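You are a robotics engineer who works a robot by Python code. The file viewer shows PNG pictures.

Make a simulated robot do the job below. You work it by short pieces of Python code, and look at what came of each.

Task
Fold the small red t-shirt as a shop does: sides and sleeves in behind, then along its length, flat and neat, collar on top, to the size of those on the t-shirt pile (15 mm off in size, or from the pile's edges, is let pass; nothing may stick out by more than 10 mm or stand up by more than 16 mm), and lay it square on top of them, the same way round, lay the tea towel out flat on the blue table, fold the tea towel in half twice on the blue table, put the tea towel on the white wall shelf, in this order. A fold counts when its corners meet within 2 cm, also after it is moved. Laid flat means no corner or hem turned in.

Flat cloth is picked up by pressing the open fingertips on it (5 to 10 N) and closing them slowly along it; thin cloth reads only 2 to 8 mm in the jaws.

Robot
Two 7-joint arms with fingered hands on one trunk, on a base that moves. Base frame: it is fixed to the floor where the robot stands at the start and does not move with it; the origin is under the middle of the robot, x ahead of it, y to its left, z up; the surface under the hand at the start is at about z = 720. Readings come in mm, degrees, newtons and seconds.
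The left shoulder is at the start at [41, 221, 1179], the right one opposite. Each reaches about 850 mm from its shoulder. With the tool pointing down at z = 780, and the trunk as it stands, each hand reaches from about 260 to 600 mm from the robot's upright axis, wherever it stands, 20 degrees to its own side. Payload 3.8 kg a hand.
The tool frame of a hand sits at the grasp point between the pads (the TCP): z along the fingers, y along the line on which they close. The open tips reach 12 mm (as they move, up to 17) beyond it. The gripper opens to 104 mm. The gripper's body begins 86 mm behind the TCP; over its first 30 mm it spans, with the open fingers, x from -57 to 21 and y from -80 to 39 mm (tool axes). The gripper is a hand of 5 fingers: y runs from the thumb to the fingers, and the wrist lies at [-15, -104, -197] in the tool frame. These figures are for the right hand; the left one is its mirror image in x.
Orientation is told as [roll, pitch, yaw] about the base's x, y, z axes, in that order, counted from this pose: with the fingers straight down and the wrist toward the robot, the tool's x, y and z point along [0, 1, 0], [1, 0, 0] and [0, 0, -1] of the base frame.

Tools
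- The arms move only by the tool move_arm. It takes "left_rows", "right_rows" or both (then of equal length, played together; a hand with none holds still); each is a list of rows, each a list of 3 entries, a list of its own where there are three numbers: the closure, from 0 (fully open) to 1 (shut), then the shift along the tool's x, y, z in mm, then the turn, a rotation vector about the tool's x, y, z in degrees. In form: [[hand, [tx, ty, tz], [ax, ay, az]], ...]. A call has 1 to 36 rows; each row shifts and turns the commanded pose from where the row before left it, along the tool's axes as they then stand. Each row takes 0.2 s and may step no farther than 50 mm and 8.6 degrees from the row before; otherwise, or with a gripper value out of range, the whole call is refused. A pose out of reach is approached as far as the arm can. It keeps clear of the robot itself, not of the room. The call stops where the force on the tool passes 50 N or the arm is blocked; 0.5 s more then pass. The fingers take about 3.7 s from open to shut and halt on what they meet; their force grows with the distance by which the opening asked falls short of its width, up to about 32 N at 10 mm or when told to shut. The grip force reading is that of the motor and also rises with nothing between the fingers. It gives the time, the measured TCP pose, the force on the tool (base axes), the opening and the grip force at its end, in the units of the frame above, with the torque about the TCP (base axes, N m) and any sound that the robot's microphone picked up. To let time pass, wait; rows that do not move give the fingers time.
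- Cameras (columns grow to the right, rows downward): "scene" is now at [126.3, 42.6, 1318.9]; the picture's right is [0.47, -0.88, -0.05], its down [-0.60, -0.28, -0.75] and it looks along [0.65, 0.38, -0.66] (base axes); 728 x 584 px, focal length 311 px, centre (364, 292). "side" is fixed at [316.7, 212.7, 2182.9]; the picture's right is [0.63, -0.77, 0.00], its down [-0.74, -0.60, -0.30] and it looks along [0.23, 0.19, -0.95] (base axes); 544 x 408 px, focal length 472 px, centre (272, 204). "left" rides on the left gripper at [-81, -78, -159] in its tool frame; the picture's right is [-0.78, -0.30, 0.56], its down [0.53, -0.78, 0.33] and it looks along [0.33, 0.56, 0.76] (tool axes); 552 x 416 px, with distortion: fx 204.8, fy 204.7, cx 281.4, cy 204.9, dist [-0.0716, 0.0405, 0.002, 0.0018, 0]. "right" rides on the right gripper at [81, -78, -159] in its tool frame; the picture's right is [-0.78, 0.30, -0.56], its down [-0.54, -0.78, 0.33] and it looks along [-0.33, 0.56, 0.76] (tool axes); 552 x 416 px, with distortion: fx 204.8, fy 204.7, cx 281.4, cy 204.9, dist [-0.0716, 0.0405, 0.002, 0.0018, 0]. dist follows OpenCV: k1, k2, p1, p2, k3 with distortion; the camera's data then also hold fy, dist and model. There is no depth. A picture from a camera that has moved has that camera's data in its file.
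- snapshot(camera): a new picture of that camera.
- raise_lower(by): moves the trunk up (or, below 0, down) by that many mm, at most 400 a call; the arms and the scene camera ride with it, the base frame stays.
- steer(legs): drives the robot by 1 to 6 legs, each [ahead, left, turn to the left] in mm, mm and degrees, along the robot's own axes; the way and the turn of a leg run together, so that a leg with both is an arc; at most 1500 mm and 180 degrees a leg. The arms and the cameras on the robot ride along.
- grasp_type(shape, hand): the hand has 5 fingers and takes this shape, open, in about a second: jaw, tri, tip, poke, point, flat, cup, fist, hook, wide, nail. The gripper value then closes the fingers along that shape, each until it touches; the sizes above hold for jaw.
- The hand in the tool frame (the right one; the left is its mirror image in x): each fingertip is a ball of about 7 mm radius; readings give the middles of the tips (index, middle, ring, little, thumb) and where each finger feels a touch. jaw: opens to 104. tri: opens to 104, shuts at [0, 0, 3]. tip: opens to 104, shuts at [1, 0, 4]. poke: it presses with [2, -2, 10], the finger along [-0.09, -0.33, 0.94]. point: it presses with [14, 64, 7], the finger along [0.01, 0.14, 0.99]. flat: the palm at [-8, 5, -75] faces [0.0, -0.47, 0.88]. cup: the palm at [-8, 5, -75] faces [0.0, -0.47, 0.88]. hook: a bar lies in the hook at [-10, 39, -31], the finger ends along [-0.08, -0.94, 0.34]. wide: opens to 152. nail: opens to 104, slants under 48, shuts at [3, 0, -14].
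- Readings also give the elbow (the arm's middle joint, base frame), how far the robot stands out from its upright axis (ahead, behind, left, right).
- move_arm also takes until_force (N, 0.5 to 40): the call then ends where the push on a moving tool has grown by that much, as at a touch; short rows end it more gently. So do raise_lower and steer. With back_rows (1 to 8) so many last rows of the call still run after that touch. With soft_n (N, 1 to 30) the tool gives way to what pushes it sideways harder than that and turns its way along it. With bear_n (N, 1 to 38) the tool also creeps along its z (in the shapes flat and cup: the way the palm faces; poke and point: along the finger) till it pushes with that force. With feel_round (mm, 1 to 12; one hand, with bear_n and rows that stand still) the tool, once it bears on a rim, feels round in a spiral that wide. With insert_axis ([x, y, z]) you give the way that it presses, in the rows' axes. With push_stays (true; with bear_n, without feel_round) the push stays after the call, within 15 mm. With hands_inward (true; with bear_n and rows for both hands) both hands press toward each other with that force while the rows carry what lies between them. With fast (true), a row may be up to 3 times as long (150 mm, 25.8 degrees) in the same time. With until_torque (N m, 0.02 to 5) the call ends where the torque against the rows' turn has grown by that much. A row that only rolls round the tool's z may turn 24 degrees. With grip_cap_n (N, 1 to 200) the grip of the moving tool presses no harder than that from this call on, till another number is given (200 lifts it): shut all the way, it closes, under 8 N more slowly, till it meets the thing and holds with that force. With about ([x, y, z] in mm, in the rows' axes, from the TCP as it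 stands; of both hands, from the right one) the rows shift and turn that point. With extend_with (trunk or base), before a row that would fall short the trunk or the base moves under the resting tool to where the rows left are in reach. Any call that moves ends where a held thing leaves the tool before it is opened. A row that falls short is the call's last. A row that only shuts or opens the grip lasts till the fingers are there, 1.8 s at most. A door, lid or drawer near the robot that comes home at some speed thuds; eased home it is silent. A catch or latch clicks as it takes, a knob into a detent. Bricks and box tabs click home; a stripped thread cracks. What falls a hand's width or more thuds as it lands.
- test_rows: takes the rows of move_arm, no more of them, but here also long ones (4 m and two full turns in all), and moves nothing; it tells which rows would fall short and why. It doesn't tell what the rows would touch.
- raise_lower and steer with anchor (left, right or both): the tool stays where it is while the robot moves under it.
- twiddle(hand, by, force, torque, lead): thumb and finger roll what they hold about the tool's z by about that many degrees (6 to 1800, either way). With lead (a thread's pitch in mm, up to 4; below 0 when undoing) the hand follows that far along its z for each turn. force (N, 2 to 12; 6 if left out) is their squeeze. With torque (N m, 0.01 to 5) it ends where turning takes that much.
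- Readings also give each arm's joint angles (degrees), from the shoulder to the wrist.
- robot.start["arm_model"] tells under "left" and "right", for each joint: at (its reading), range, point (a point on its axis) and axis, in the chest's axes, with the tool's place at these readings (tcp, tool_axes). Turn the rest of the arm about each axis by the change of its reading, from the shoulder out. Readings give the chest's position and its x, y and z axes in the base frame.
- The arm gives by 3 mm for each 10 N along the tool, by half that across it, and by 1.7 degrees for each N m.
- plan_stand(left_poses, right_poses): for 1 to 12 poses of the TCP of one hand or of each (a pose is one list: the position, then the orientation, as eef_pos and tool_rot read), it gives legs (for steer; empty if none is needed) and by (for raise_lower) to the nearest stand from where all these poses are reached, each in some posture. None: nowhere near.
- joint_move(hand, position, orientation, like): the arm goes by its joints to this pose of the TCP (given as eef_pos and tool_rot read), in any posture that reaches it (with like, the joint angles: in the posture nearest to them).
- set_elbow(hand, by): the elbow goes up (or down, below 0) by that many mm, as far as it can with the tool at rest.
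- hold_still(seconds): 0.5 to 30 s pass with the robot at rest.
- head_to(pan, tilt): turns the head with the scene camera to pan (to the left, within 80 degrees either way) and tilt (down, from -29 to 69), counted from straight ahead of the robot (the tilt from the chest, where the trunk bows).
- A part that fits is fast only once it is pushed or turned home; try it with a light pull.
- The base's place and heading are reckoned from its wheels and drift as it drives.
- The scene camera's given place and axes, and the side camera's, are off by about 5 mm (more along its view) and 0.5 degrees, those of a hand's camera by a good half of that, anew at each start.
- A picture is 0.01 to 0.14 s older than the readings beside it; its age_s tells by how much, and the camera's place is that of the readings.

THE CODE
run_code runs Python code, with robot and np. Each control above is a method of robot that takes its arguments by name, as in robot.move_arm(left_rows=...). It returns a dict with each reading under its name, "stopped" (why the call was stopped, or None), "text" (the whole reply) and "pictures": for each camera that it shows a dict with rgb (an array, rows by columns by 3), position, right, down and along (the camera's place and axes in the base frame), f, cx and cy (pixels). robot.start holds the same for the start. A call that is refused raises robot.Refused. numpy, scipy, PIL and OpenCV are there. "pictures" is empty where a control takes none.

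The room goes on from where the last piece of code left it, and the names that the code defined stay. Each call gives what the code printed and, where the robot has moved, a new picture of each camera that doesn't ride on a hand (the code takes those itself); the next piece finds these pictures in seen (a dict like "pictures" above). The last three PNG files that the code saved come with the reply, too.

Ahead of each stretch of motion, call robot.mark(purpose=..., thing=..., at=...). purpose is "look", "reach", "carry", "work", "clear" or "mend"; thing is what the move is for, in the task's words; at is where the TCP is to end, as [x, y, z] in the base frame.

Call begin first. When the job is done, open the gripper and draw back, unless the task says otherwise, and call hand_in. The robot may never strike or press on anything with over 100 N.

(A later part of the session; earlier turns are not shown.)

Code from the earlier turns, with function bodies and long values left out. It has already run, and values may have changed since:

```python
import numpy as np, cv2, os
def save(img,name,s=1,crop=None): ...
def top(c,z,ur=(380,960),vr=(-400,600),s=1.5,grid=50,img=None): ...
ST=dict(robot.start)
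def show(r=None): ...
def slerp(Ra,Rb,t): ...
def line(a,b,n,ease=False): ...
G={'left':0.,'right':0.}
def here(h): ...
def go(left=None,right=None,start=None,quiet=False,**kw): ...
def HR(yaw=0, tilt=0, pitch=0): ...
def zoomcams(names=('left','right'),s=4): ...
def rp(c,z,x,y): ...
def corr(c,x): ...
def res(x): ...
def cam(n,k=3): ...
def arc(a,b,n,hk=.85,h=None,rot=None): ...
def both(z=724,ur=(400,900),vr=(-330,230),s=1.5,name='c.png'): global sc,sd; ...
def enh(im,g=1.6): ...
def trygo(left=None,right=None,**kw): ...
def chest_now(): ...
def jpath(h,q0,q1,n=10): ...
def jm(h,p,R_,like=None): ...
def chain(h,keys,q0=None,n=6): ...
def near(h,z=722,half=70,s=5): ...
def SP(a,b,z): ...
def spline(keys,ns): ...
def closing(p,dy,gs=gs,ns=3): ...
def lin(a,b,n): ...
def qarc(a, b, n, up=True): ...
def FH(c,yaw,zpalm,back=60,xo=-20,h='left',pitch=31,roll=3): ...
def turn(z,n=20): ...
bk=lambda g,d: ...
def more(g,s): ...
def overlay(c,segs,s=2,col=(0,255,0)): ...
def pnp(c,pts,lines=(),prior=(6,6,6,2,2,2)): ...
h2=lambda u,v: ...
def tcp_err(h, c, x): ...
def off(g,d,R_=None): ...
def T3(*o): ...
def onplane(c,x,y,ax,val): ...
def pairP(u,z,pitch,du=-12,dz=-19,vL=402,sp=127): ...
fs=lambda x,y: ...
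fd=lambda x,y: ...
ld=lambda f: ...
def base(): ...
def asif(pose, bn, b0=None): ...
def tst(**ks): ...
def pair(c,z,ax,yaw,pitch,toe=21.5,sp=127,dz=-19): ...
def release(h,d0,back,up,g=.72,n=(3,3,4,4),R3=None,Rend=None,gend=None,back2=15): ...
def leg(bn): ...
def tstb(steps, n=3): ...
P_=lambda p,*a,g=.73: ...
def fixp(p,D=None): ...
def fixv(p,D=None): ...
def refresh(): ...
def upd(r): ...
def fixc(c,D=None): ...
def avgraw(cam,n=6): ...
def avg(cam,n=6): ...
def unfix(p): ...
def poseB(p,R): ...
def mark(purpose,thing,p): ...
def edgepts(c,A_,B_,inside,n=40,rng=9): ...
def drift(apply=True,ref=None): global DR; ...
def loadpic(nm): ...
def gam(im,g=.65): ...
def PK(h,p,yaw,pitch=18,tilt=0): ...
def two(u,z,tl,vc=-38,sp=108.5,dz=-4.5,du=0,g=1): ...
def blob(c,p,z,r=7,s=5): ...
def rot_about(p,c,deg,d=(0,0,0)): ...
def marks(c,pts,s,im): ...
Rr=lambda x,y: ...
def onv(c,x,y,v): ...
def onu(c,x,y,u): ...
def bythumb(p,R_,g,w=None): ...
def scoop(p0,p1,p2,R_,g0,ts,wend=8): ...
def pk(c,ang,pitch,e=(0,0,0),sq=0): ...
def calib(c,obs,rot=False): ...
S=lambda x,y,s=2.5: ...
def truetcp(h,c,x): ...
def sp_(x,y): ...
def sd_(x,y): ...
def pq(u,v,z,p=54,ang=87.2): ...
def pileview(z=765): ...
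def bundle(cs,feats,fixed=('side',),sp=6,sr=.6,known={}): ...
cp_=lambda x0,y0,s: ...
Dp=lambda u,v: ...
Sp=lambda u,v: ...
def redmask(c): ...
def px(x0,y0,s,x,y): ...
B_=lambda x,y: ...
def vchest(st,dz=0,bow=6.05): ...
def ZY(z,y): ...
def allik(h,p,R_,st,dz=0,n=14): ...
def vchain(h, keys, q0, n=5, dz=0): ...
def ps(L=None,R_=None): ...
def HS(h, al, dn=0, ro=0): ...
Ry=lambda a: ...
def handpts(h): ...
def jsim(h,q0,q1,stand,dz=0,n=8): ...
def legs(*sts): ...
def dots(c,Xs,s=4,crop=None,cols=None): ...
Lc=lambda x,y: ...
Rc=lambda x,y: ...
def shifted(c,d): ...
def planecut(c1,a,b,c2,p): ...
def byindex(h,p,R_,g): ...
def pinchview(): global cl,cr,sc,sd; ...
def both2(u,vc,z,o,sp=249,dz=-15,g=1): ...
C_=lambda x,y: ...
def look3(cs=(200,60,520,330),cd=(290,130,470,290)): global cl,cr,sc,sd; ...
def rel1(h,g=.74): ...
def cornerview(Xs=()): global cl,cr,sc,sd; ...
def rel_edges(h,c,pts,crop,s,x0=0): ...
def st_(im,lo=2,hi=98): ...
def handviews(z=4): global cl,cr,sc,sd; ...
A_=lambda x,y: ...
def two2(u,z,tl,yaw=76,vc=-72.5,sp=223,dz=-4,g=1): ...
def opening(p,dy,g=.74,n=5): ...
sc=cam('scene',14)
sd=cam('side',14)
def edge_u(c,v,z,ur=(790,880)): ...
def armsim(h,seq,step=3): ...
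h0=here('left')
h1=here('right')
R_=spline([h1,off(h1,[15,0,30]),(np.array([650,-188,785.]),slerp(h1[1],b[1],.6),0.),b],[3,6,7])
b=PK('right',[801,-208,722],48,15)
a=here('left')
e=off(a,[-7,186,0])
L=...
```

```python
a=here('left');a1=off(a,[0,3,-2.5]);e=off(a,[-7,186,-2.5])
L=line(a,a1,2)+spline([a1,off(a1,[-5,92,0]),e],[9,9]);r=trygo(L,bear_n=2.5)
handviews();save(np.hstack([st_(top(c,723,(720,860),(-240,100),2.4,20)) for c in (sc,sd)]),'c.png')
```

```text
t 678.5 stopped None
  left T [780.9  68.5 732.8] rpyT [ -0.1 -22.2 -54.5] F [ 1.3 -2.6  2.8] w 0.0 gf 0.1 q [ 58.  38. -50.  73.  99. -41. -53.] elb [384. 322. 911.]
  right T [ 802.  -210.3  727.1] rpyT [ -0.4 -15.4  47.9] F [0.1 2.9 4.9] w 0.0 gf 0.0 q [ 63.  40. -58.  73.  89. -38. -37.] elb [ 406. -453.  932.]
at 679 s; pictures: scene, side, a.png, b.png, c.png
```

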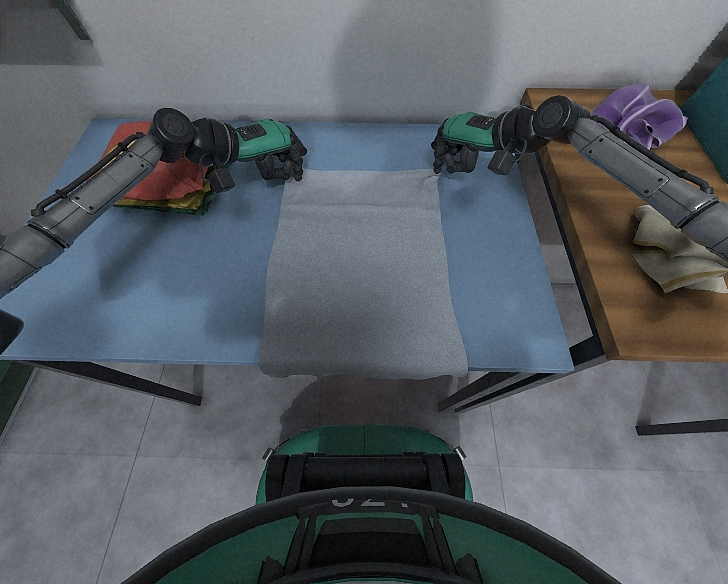

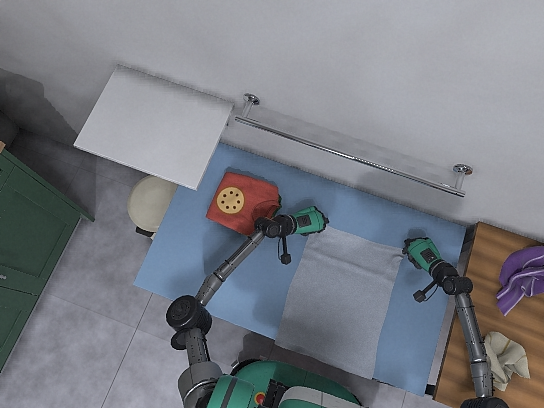

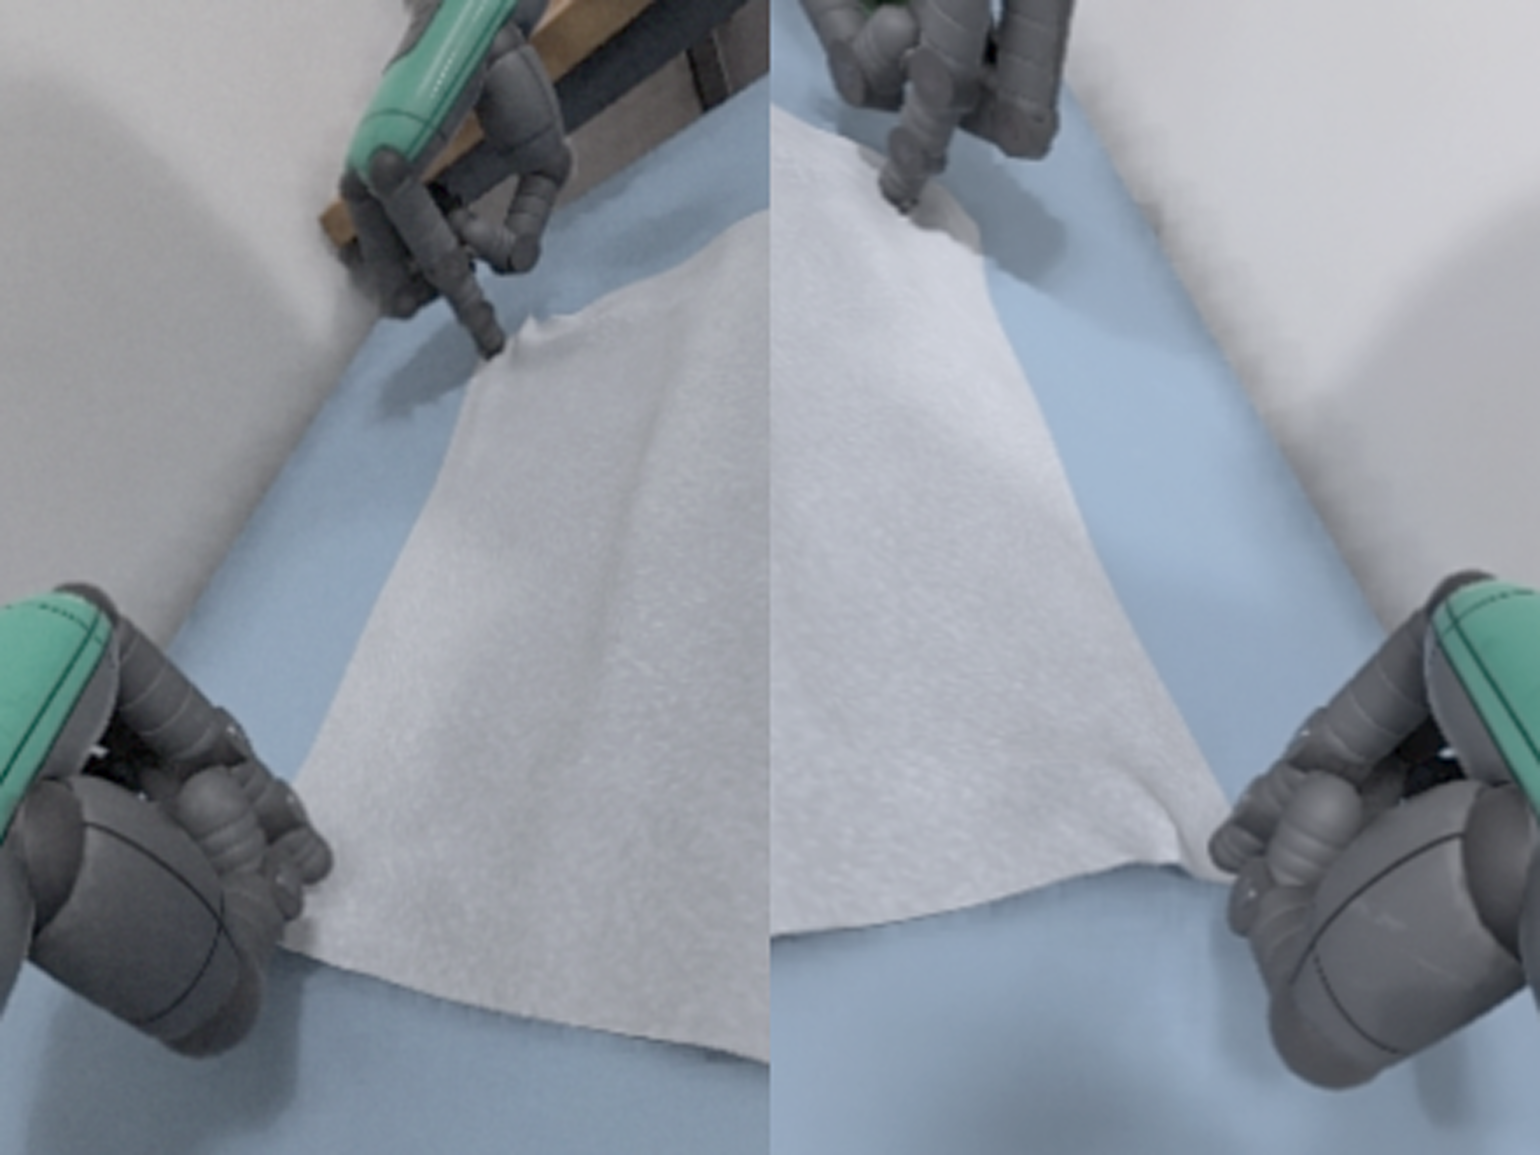

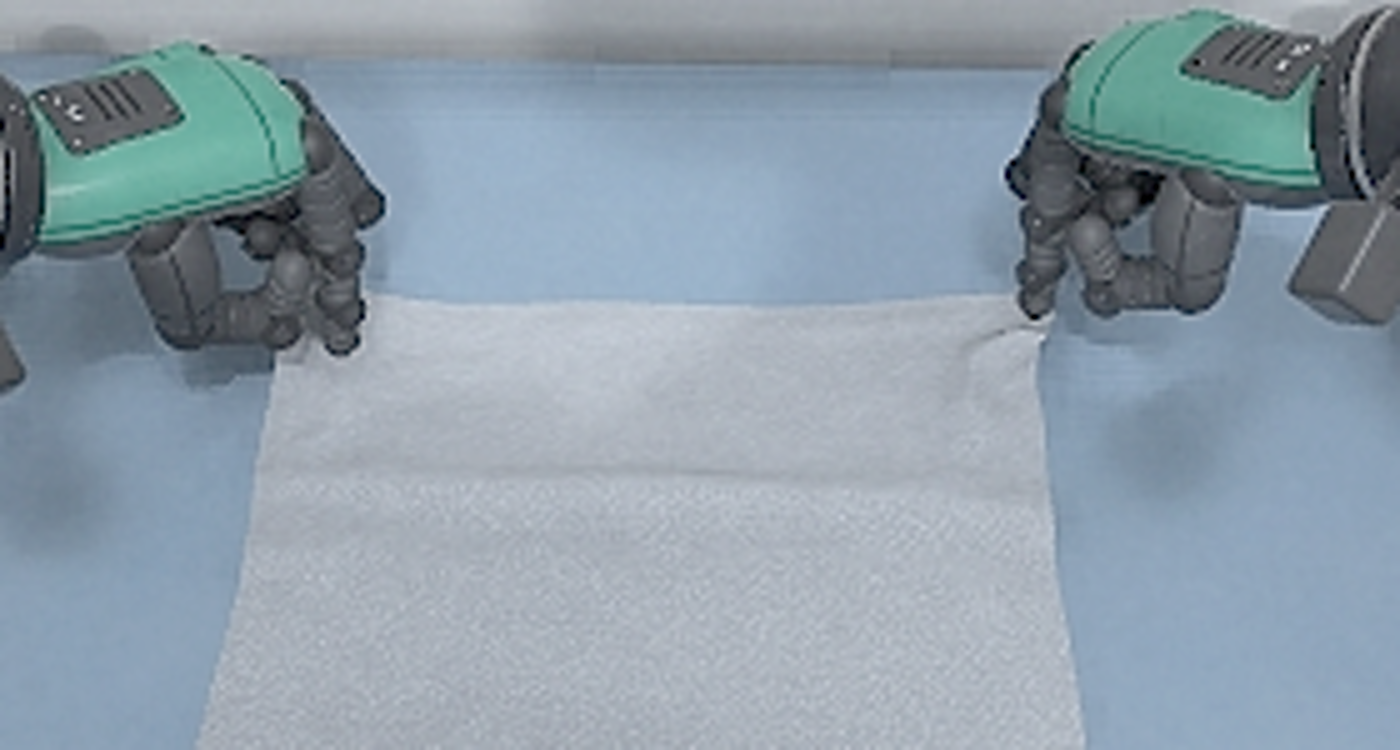

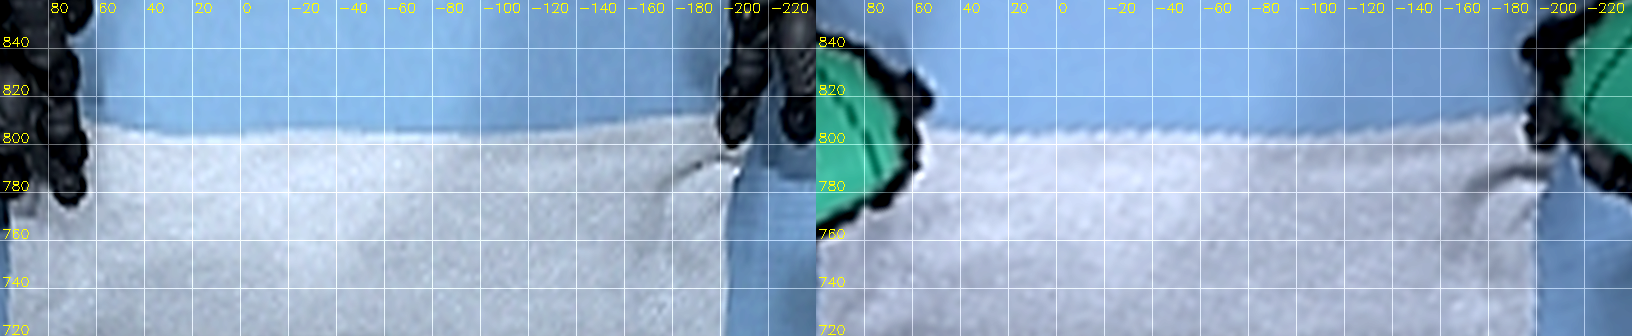

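```python
a=here('left')
L=spline([a,off(a,[0,-6,3]),off(a,[6,-5,16]),off(a,[15,1,14])],[2,2,2])
r=go(L);handviews();save(np.hstack([st_(top(c,723,(720,860),(-240,100),2.4,20)) for c in (sc,sd)]),'c.png')
```

```text
t 680.3 stopped None
  left T [796.2  69.8 746.5] rpyT [ -0.1 -22.1 -54.6] F [ 0.6 -0.6  0. ] w 0.0 gf 0.0 q [ 60.  36. -50.  70.  99. -43. -54.] elb [396. 314. 917.]
  right T [ 802.3 -210.7  727. ] rpyT [ -0.4 -15.3  47.9] F [0.2 1.1 5.3] w 0.0 gf 0.0 q [ 64.  40. -58.  73.  89. -38. -37.] elb [ 406. -453.  932.]
at 680 s; pictures: scene, side, a.png, b.png, c.png
```

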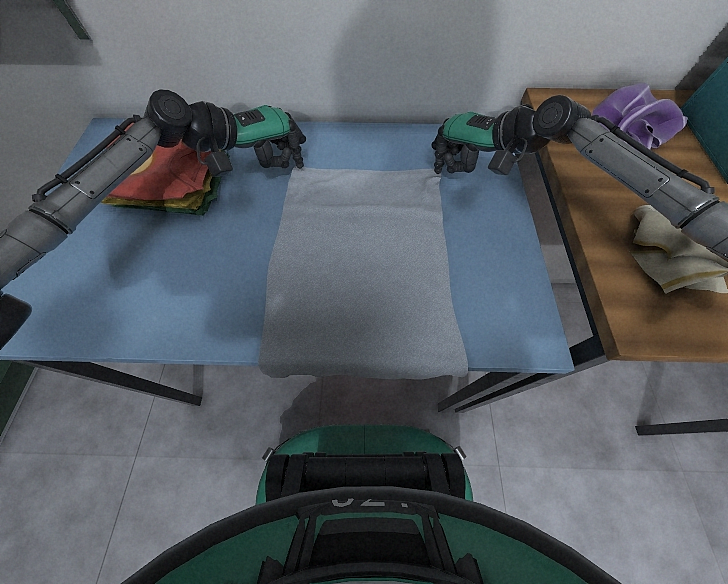

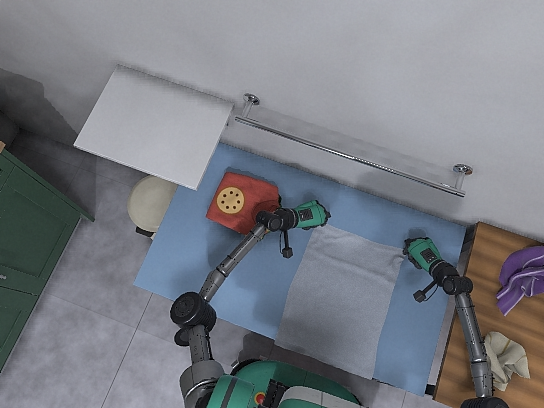

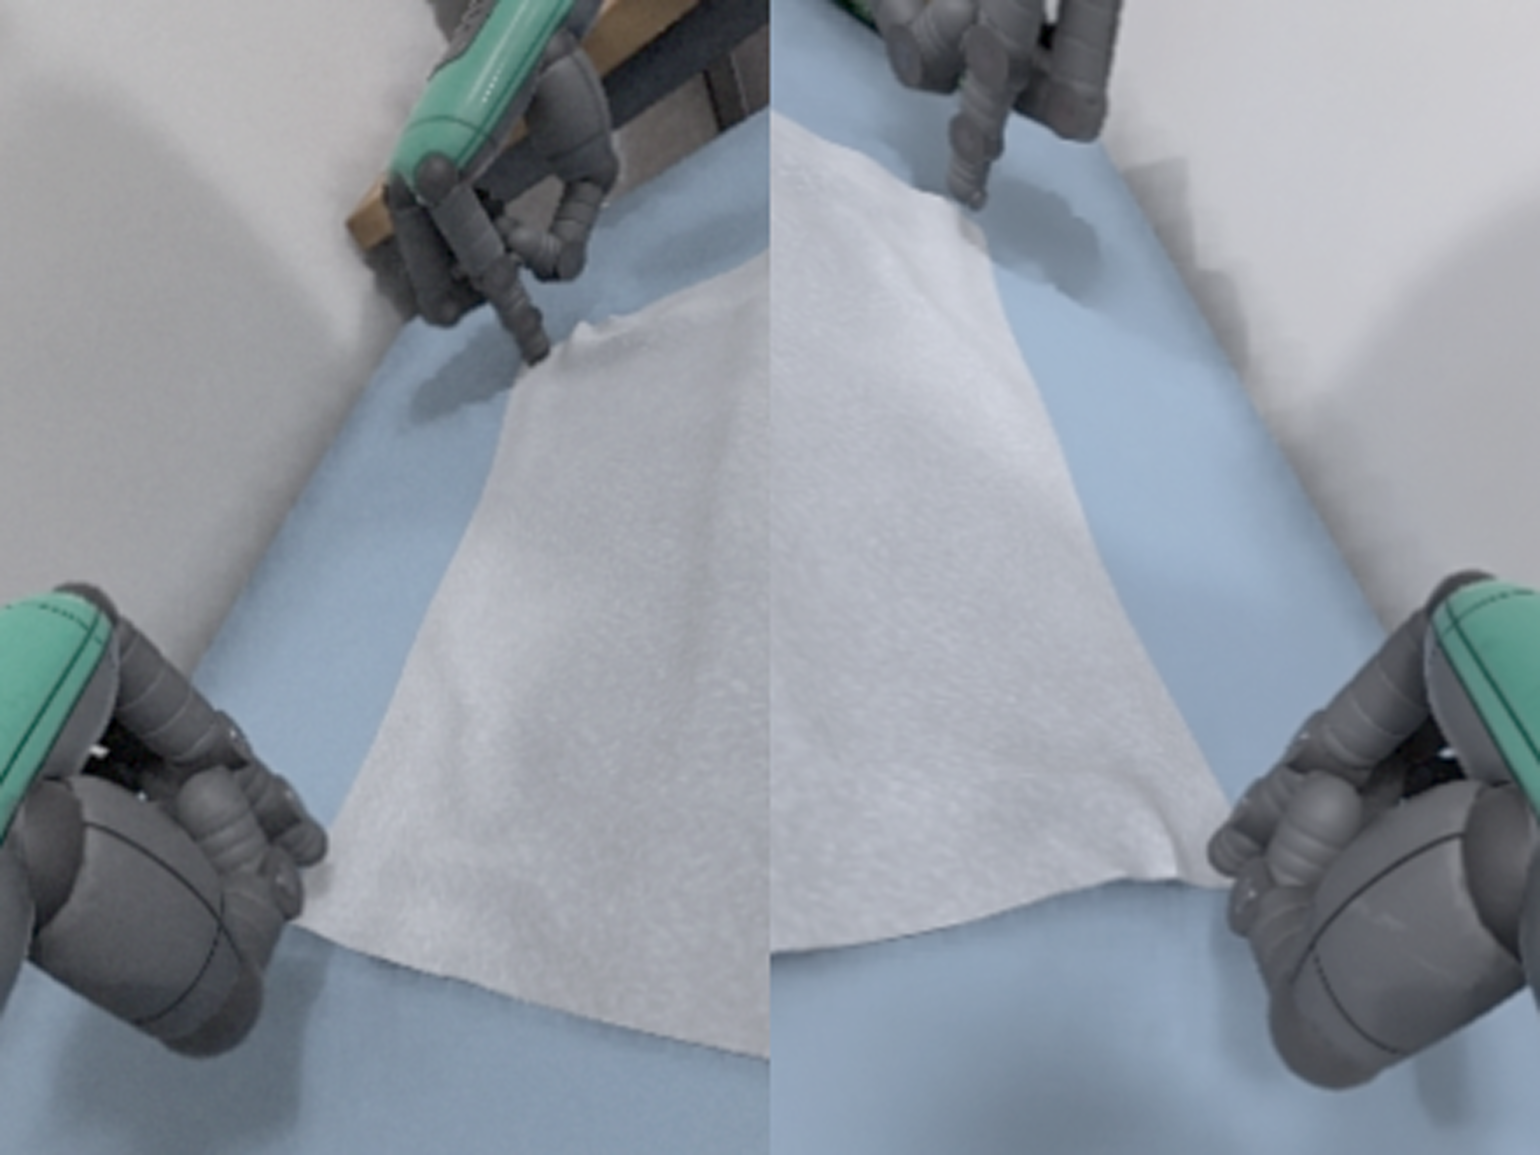

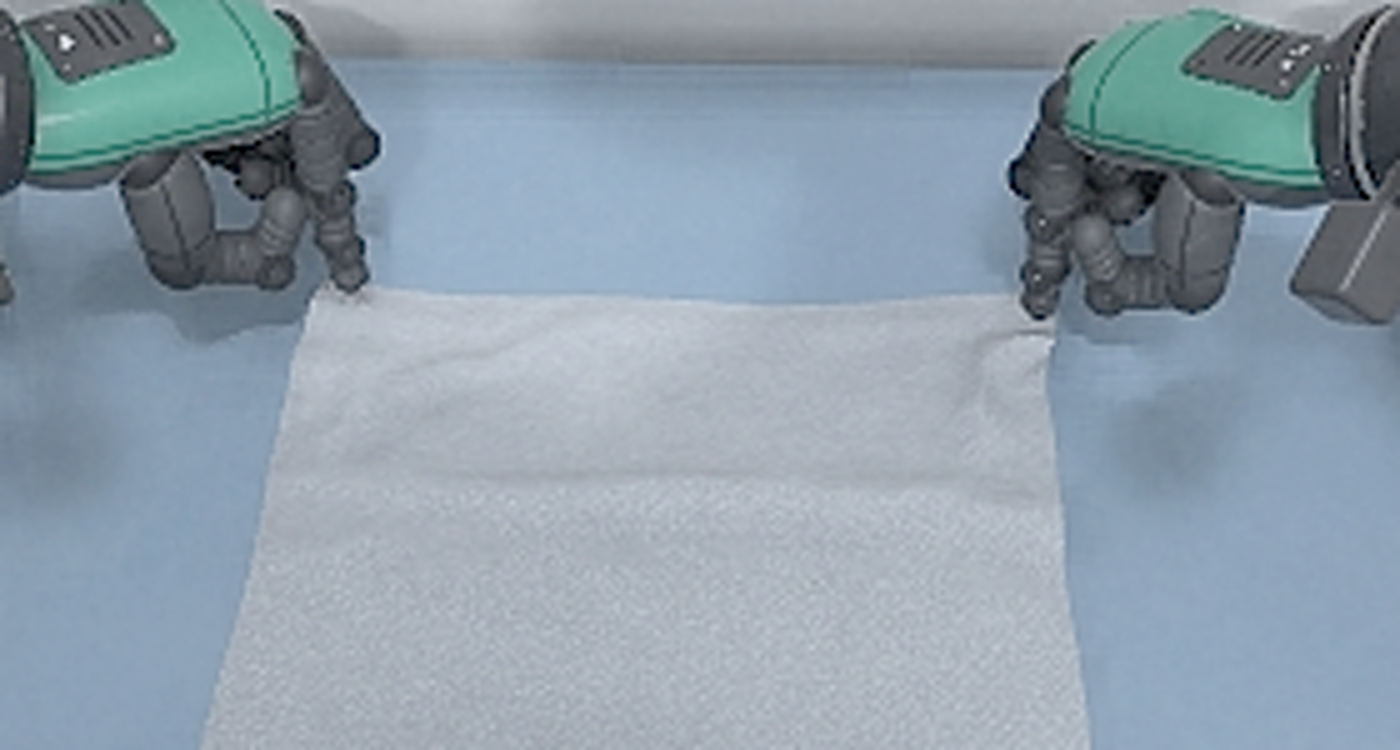

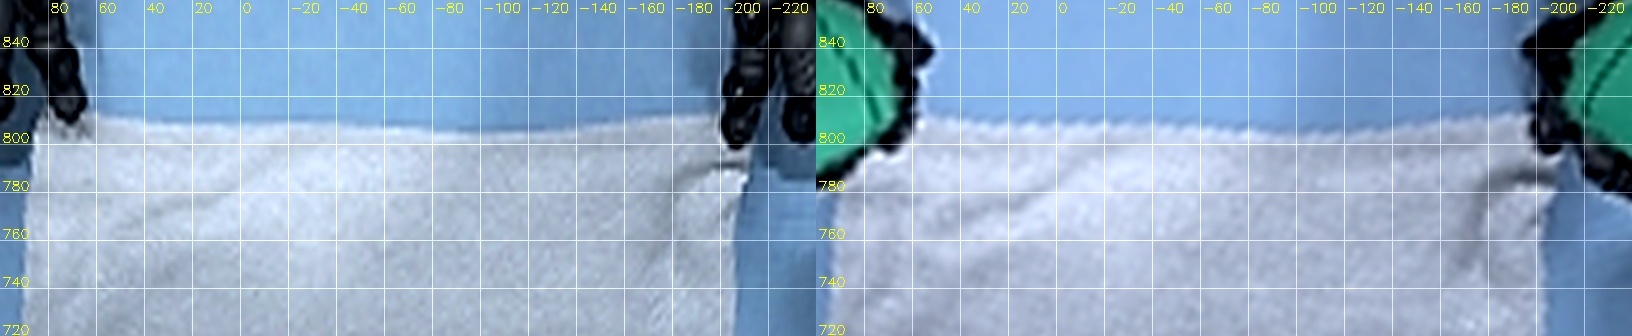

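```python
a0=here('left');a=(np.array([800,75,732.5]),a0[1],0.);b=here('right')
r=go(line(a0,a,3,True)+[a]*4,[b]*7,bear_n=3.5,push_stays=True)
if min(ST['left_force'][2],ST['right_force'][2])>2:
    mark('work','tea towel',b[0]+[70,0,0])
    r=upd(robot.steer(legs=[leg((base()[0]+70,base()[1],base()[2]))],until_force=15));show();print(base())
    handviews();save(np.hstack([st_(top(c,723,(380,910),(-260,130),2,50)) for c in (sc,sd)]),'c.png')
```

```text
t 682.2 stopped None
  left T [800.4  75.5 732.4] rpyT [ -0.1 -22.2 -54.5] F [-0.3 -0.2  3.2] w 0.0 gf 0.0 q [ 60.  34. -48.  66. 100. -44. -58.] elb [397. 307. 911.]
  right T [ 801.3 -211.3  726.9] rpyT [ -0.4 -15.1  47.9] F [-0.9  0.1  3.3] w 0.0 gf 0.1 q [ 64.  41. -58.  73.  89. -38. -36.] elb [ 406. -453.  932.]
t 684.9 stopped None
  left T [870.2  77.2 732.6] rpyT [  0.  -22.2 -54.4] F [ 0.4 -0.9  4.1] w 0.0 gf 0.0 q [ 60.  34. -48.  66. 100. -44. -58.] elb [466. 308. 912.]
  right T [ 871.3 -209.3  727.2] rpyT [ -0.4 -15.1  48. ] F [-0.8  0.2  3.7] w 0.0 gf 0.1 q [ 64.  41. -58.  73.  89. -38. -36.] elb [ 476. -451.  932.]
[202.62531059 -59.44249775   0.96156468]
at 685 s; pictures: scene, side, a.png, b.png, c.png
```

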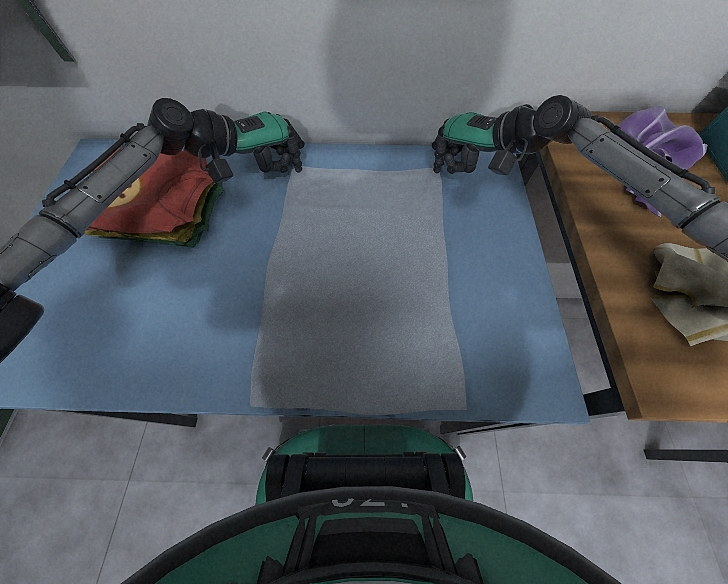

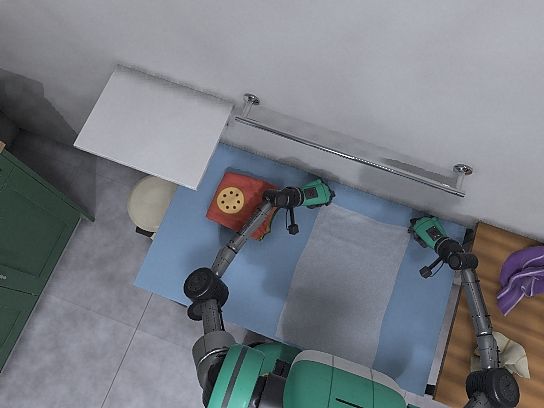

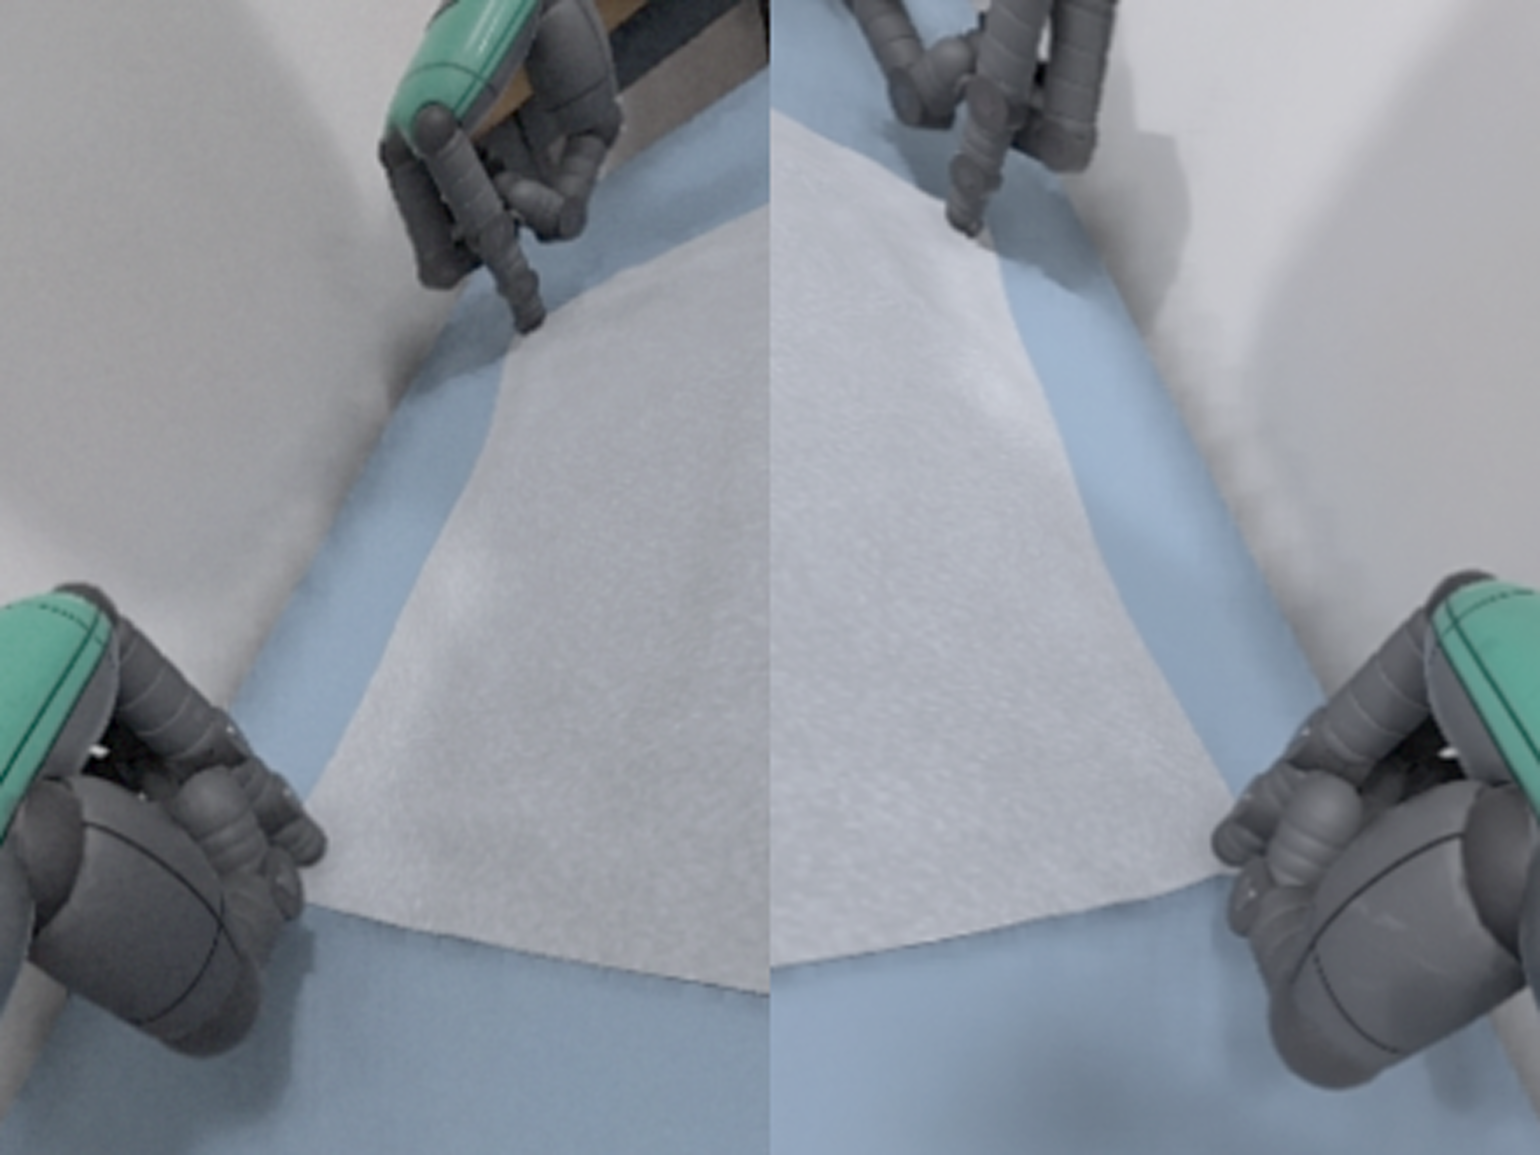

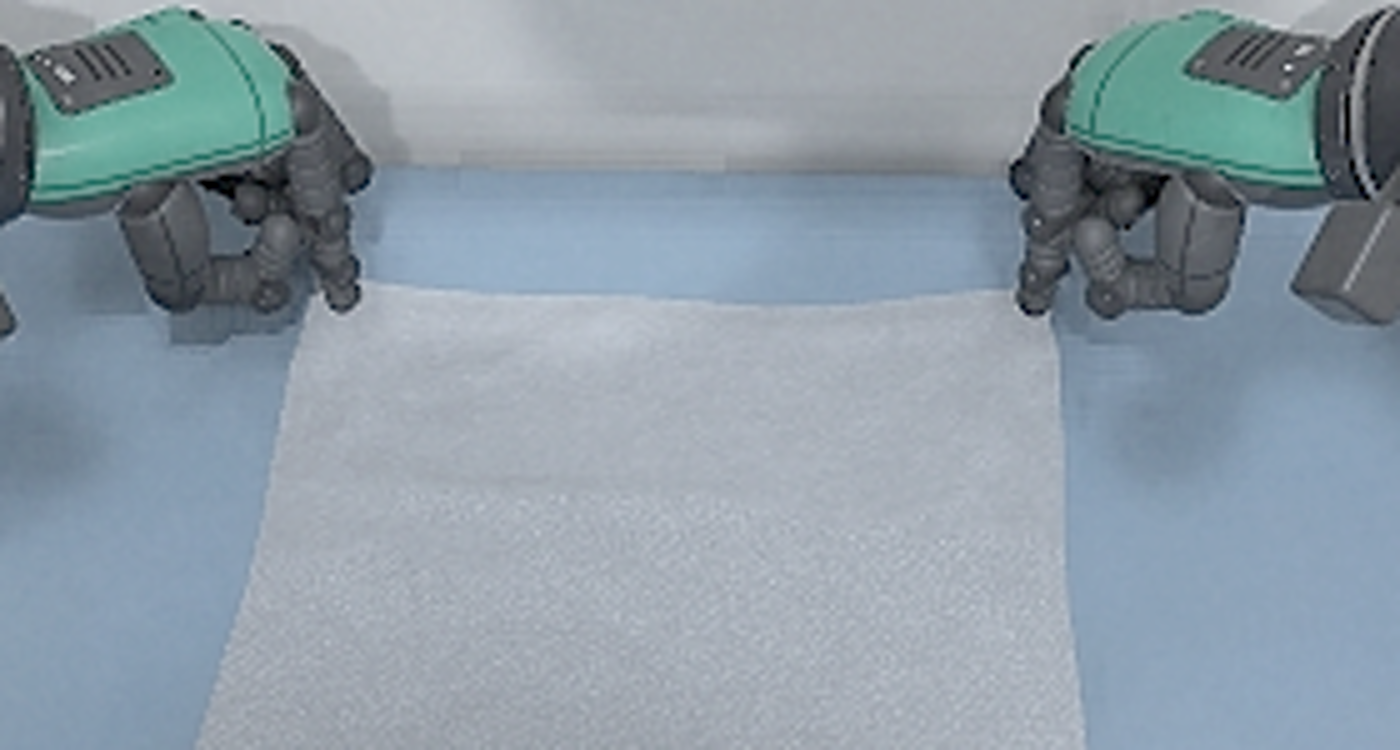

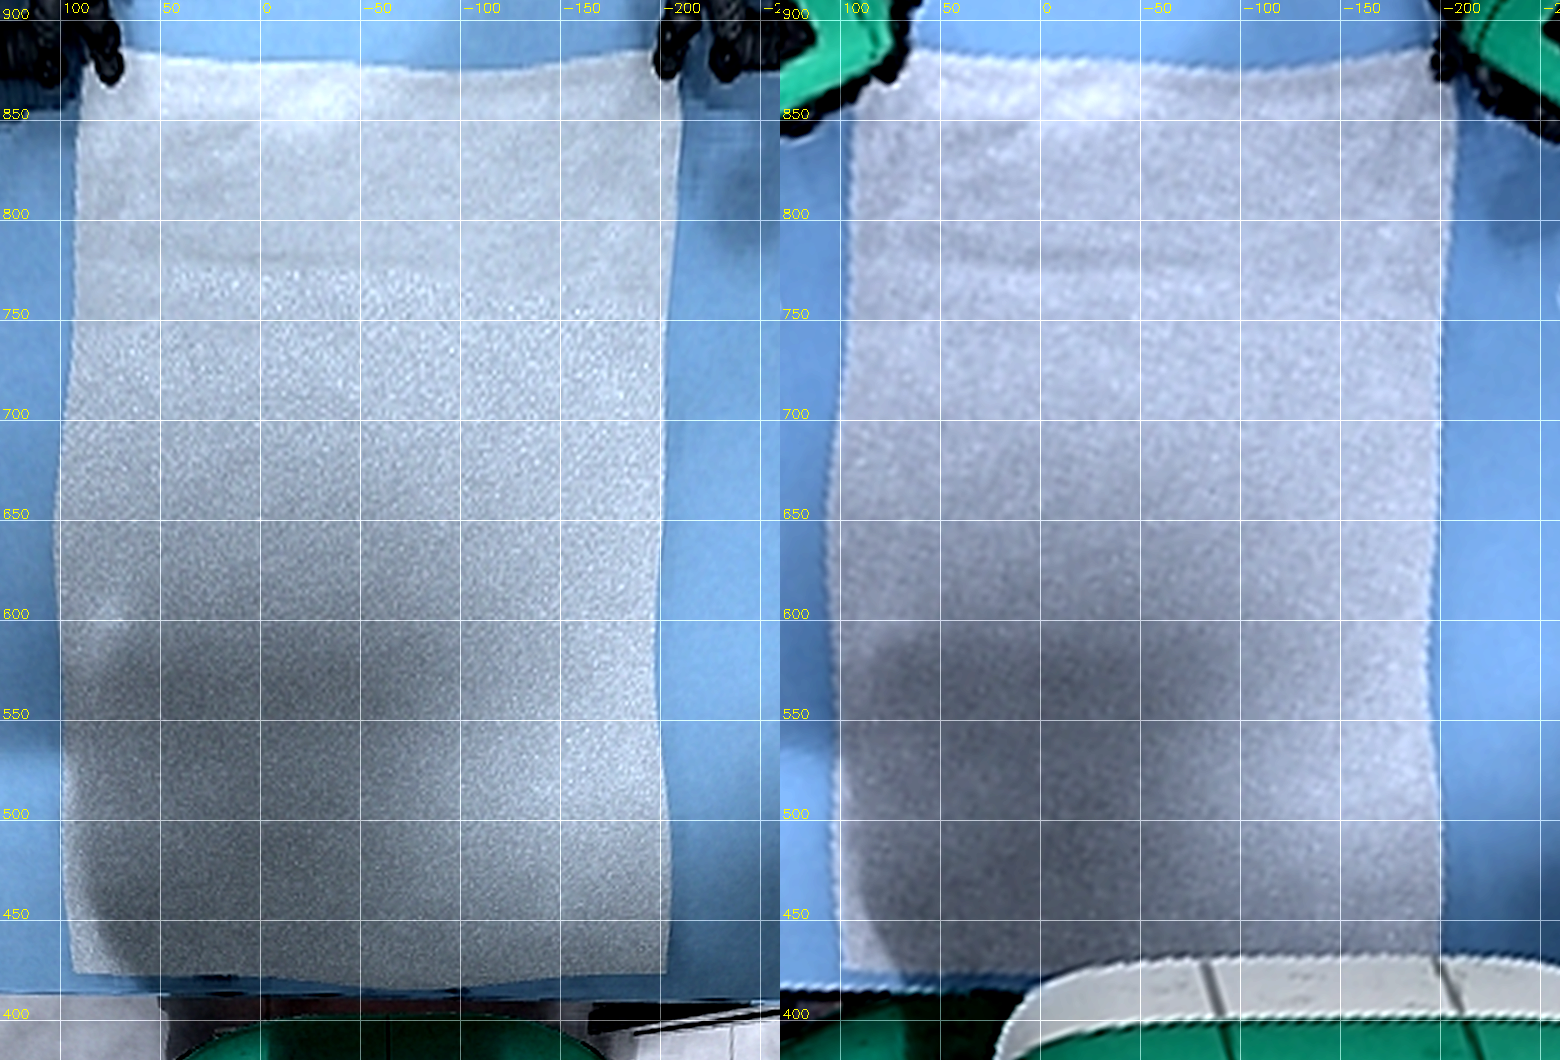

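```python
a=here('left');b=here('right')
go(line(a,off(a,[5,0,0]),2),line(b,off(b,[5,0,0]),2),bear_n=3.5,quiet=True)
a=here('left');b=here('right')
mark('clear','tea towel',[868,-182,790])
L=spline([a,off(a,[0,0,20]),(np.array([866,60,796.]),HR(-68,0,0),0.)],[2,6]);R_=spline([b,off(b,[0,0,20]),(np.array([866,-182,791.]),HR(68,0,0),0.)],[2,6])
if trygo(L,R_):
    for h in ('left','right'):
        upd(robot.grasp_type(shape='tip',hand=h));G[h]=0
    upd(robot.hold_still(seconds=1))
    handviews();save(np.hstack([st_(top(c,723,(380,910),(-260,130),2,50)) for c in (sc,sd)]),'c.png')
```

```text
t 688.0 stopped None
  left T [865.9  61.  793.5] rpyT [  0.   0. -68.] F [ 0.7  0.1 -0.2] w 0.0 gf 0.0 q [ 80.  26. -59.  56.  89. -69. -49.] elb [528. 267. 979.]
  right T [ 866.  -182.   789.8] rpyT [-0.1  0.1 68.3] F [-0.3 -0.2  0.8] w 0.0 gf 0.0 q [ 80.  30. -61.  60.  90. -67. -48.] elb [ 533. -400.  979.]
at 693 s; pictures: scene, side, a.png, b.png, c.png
```

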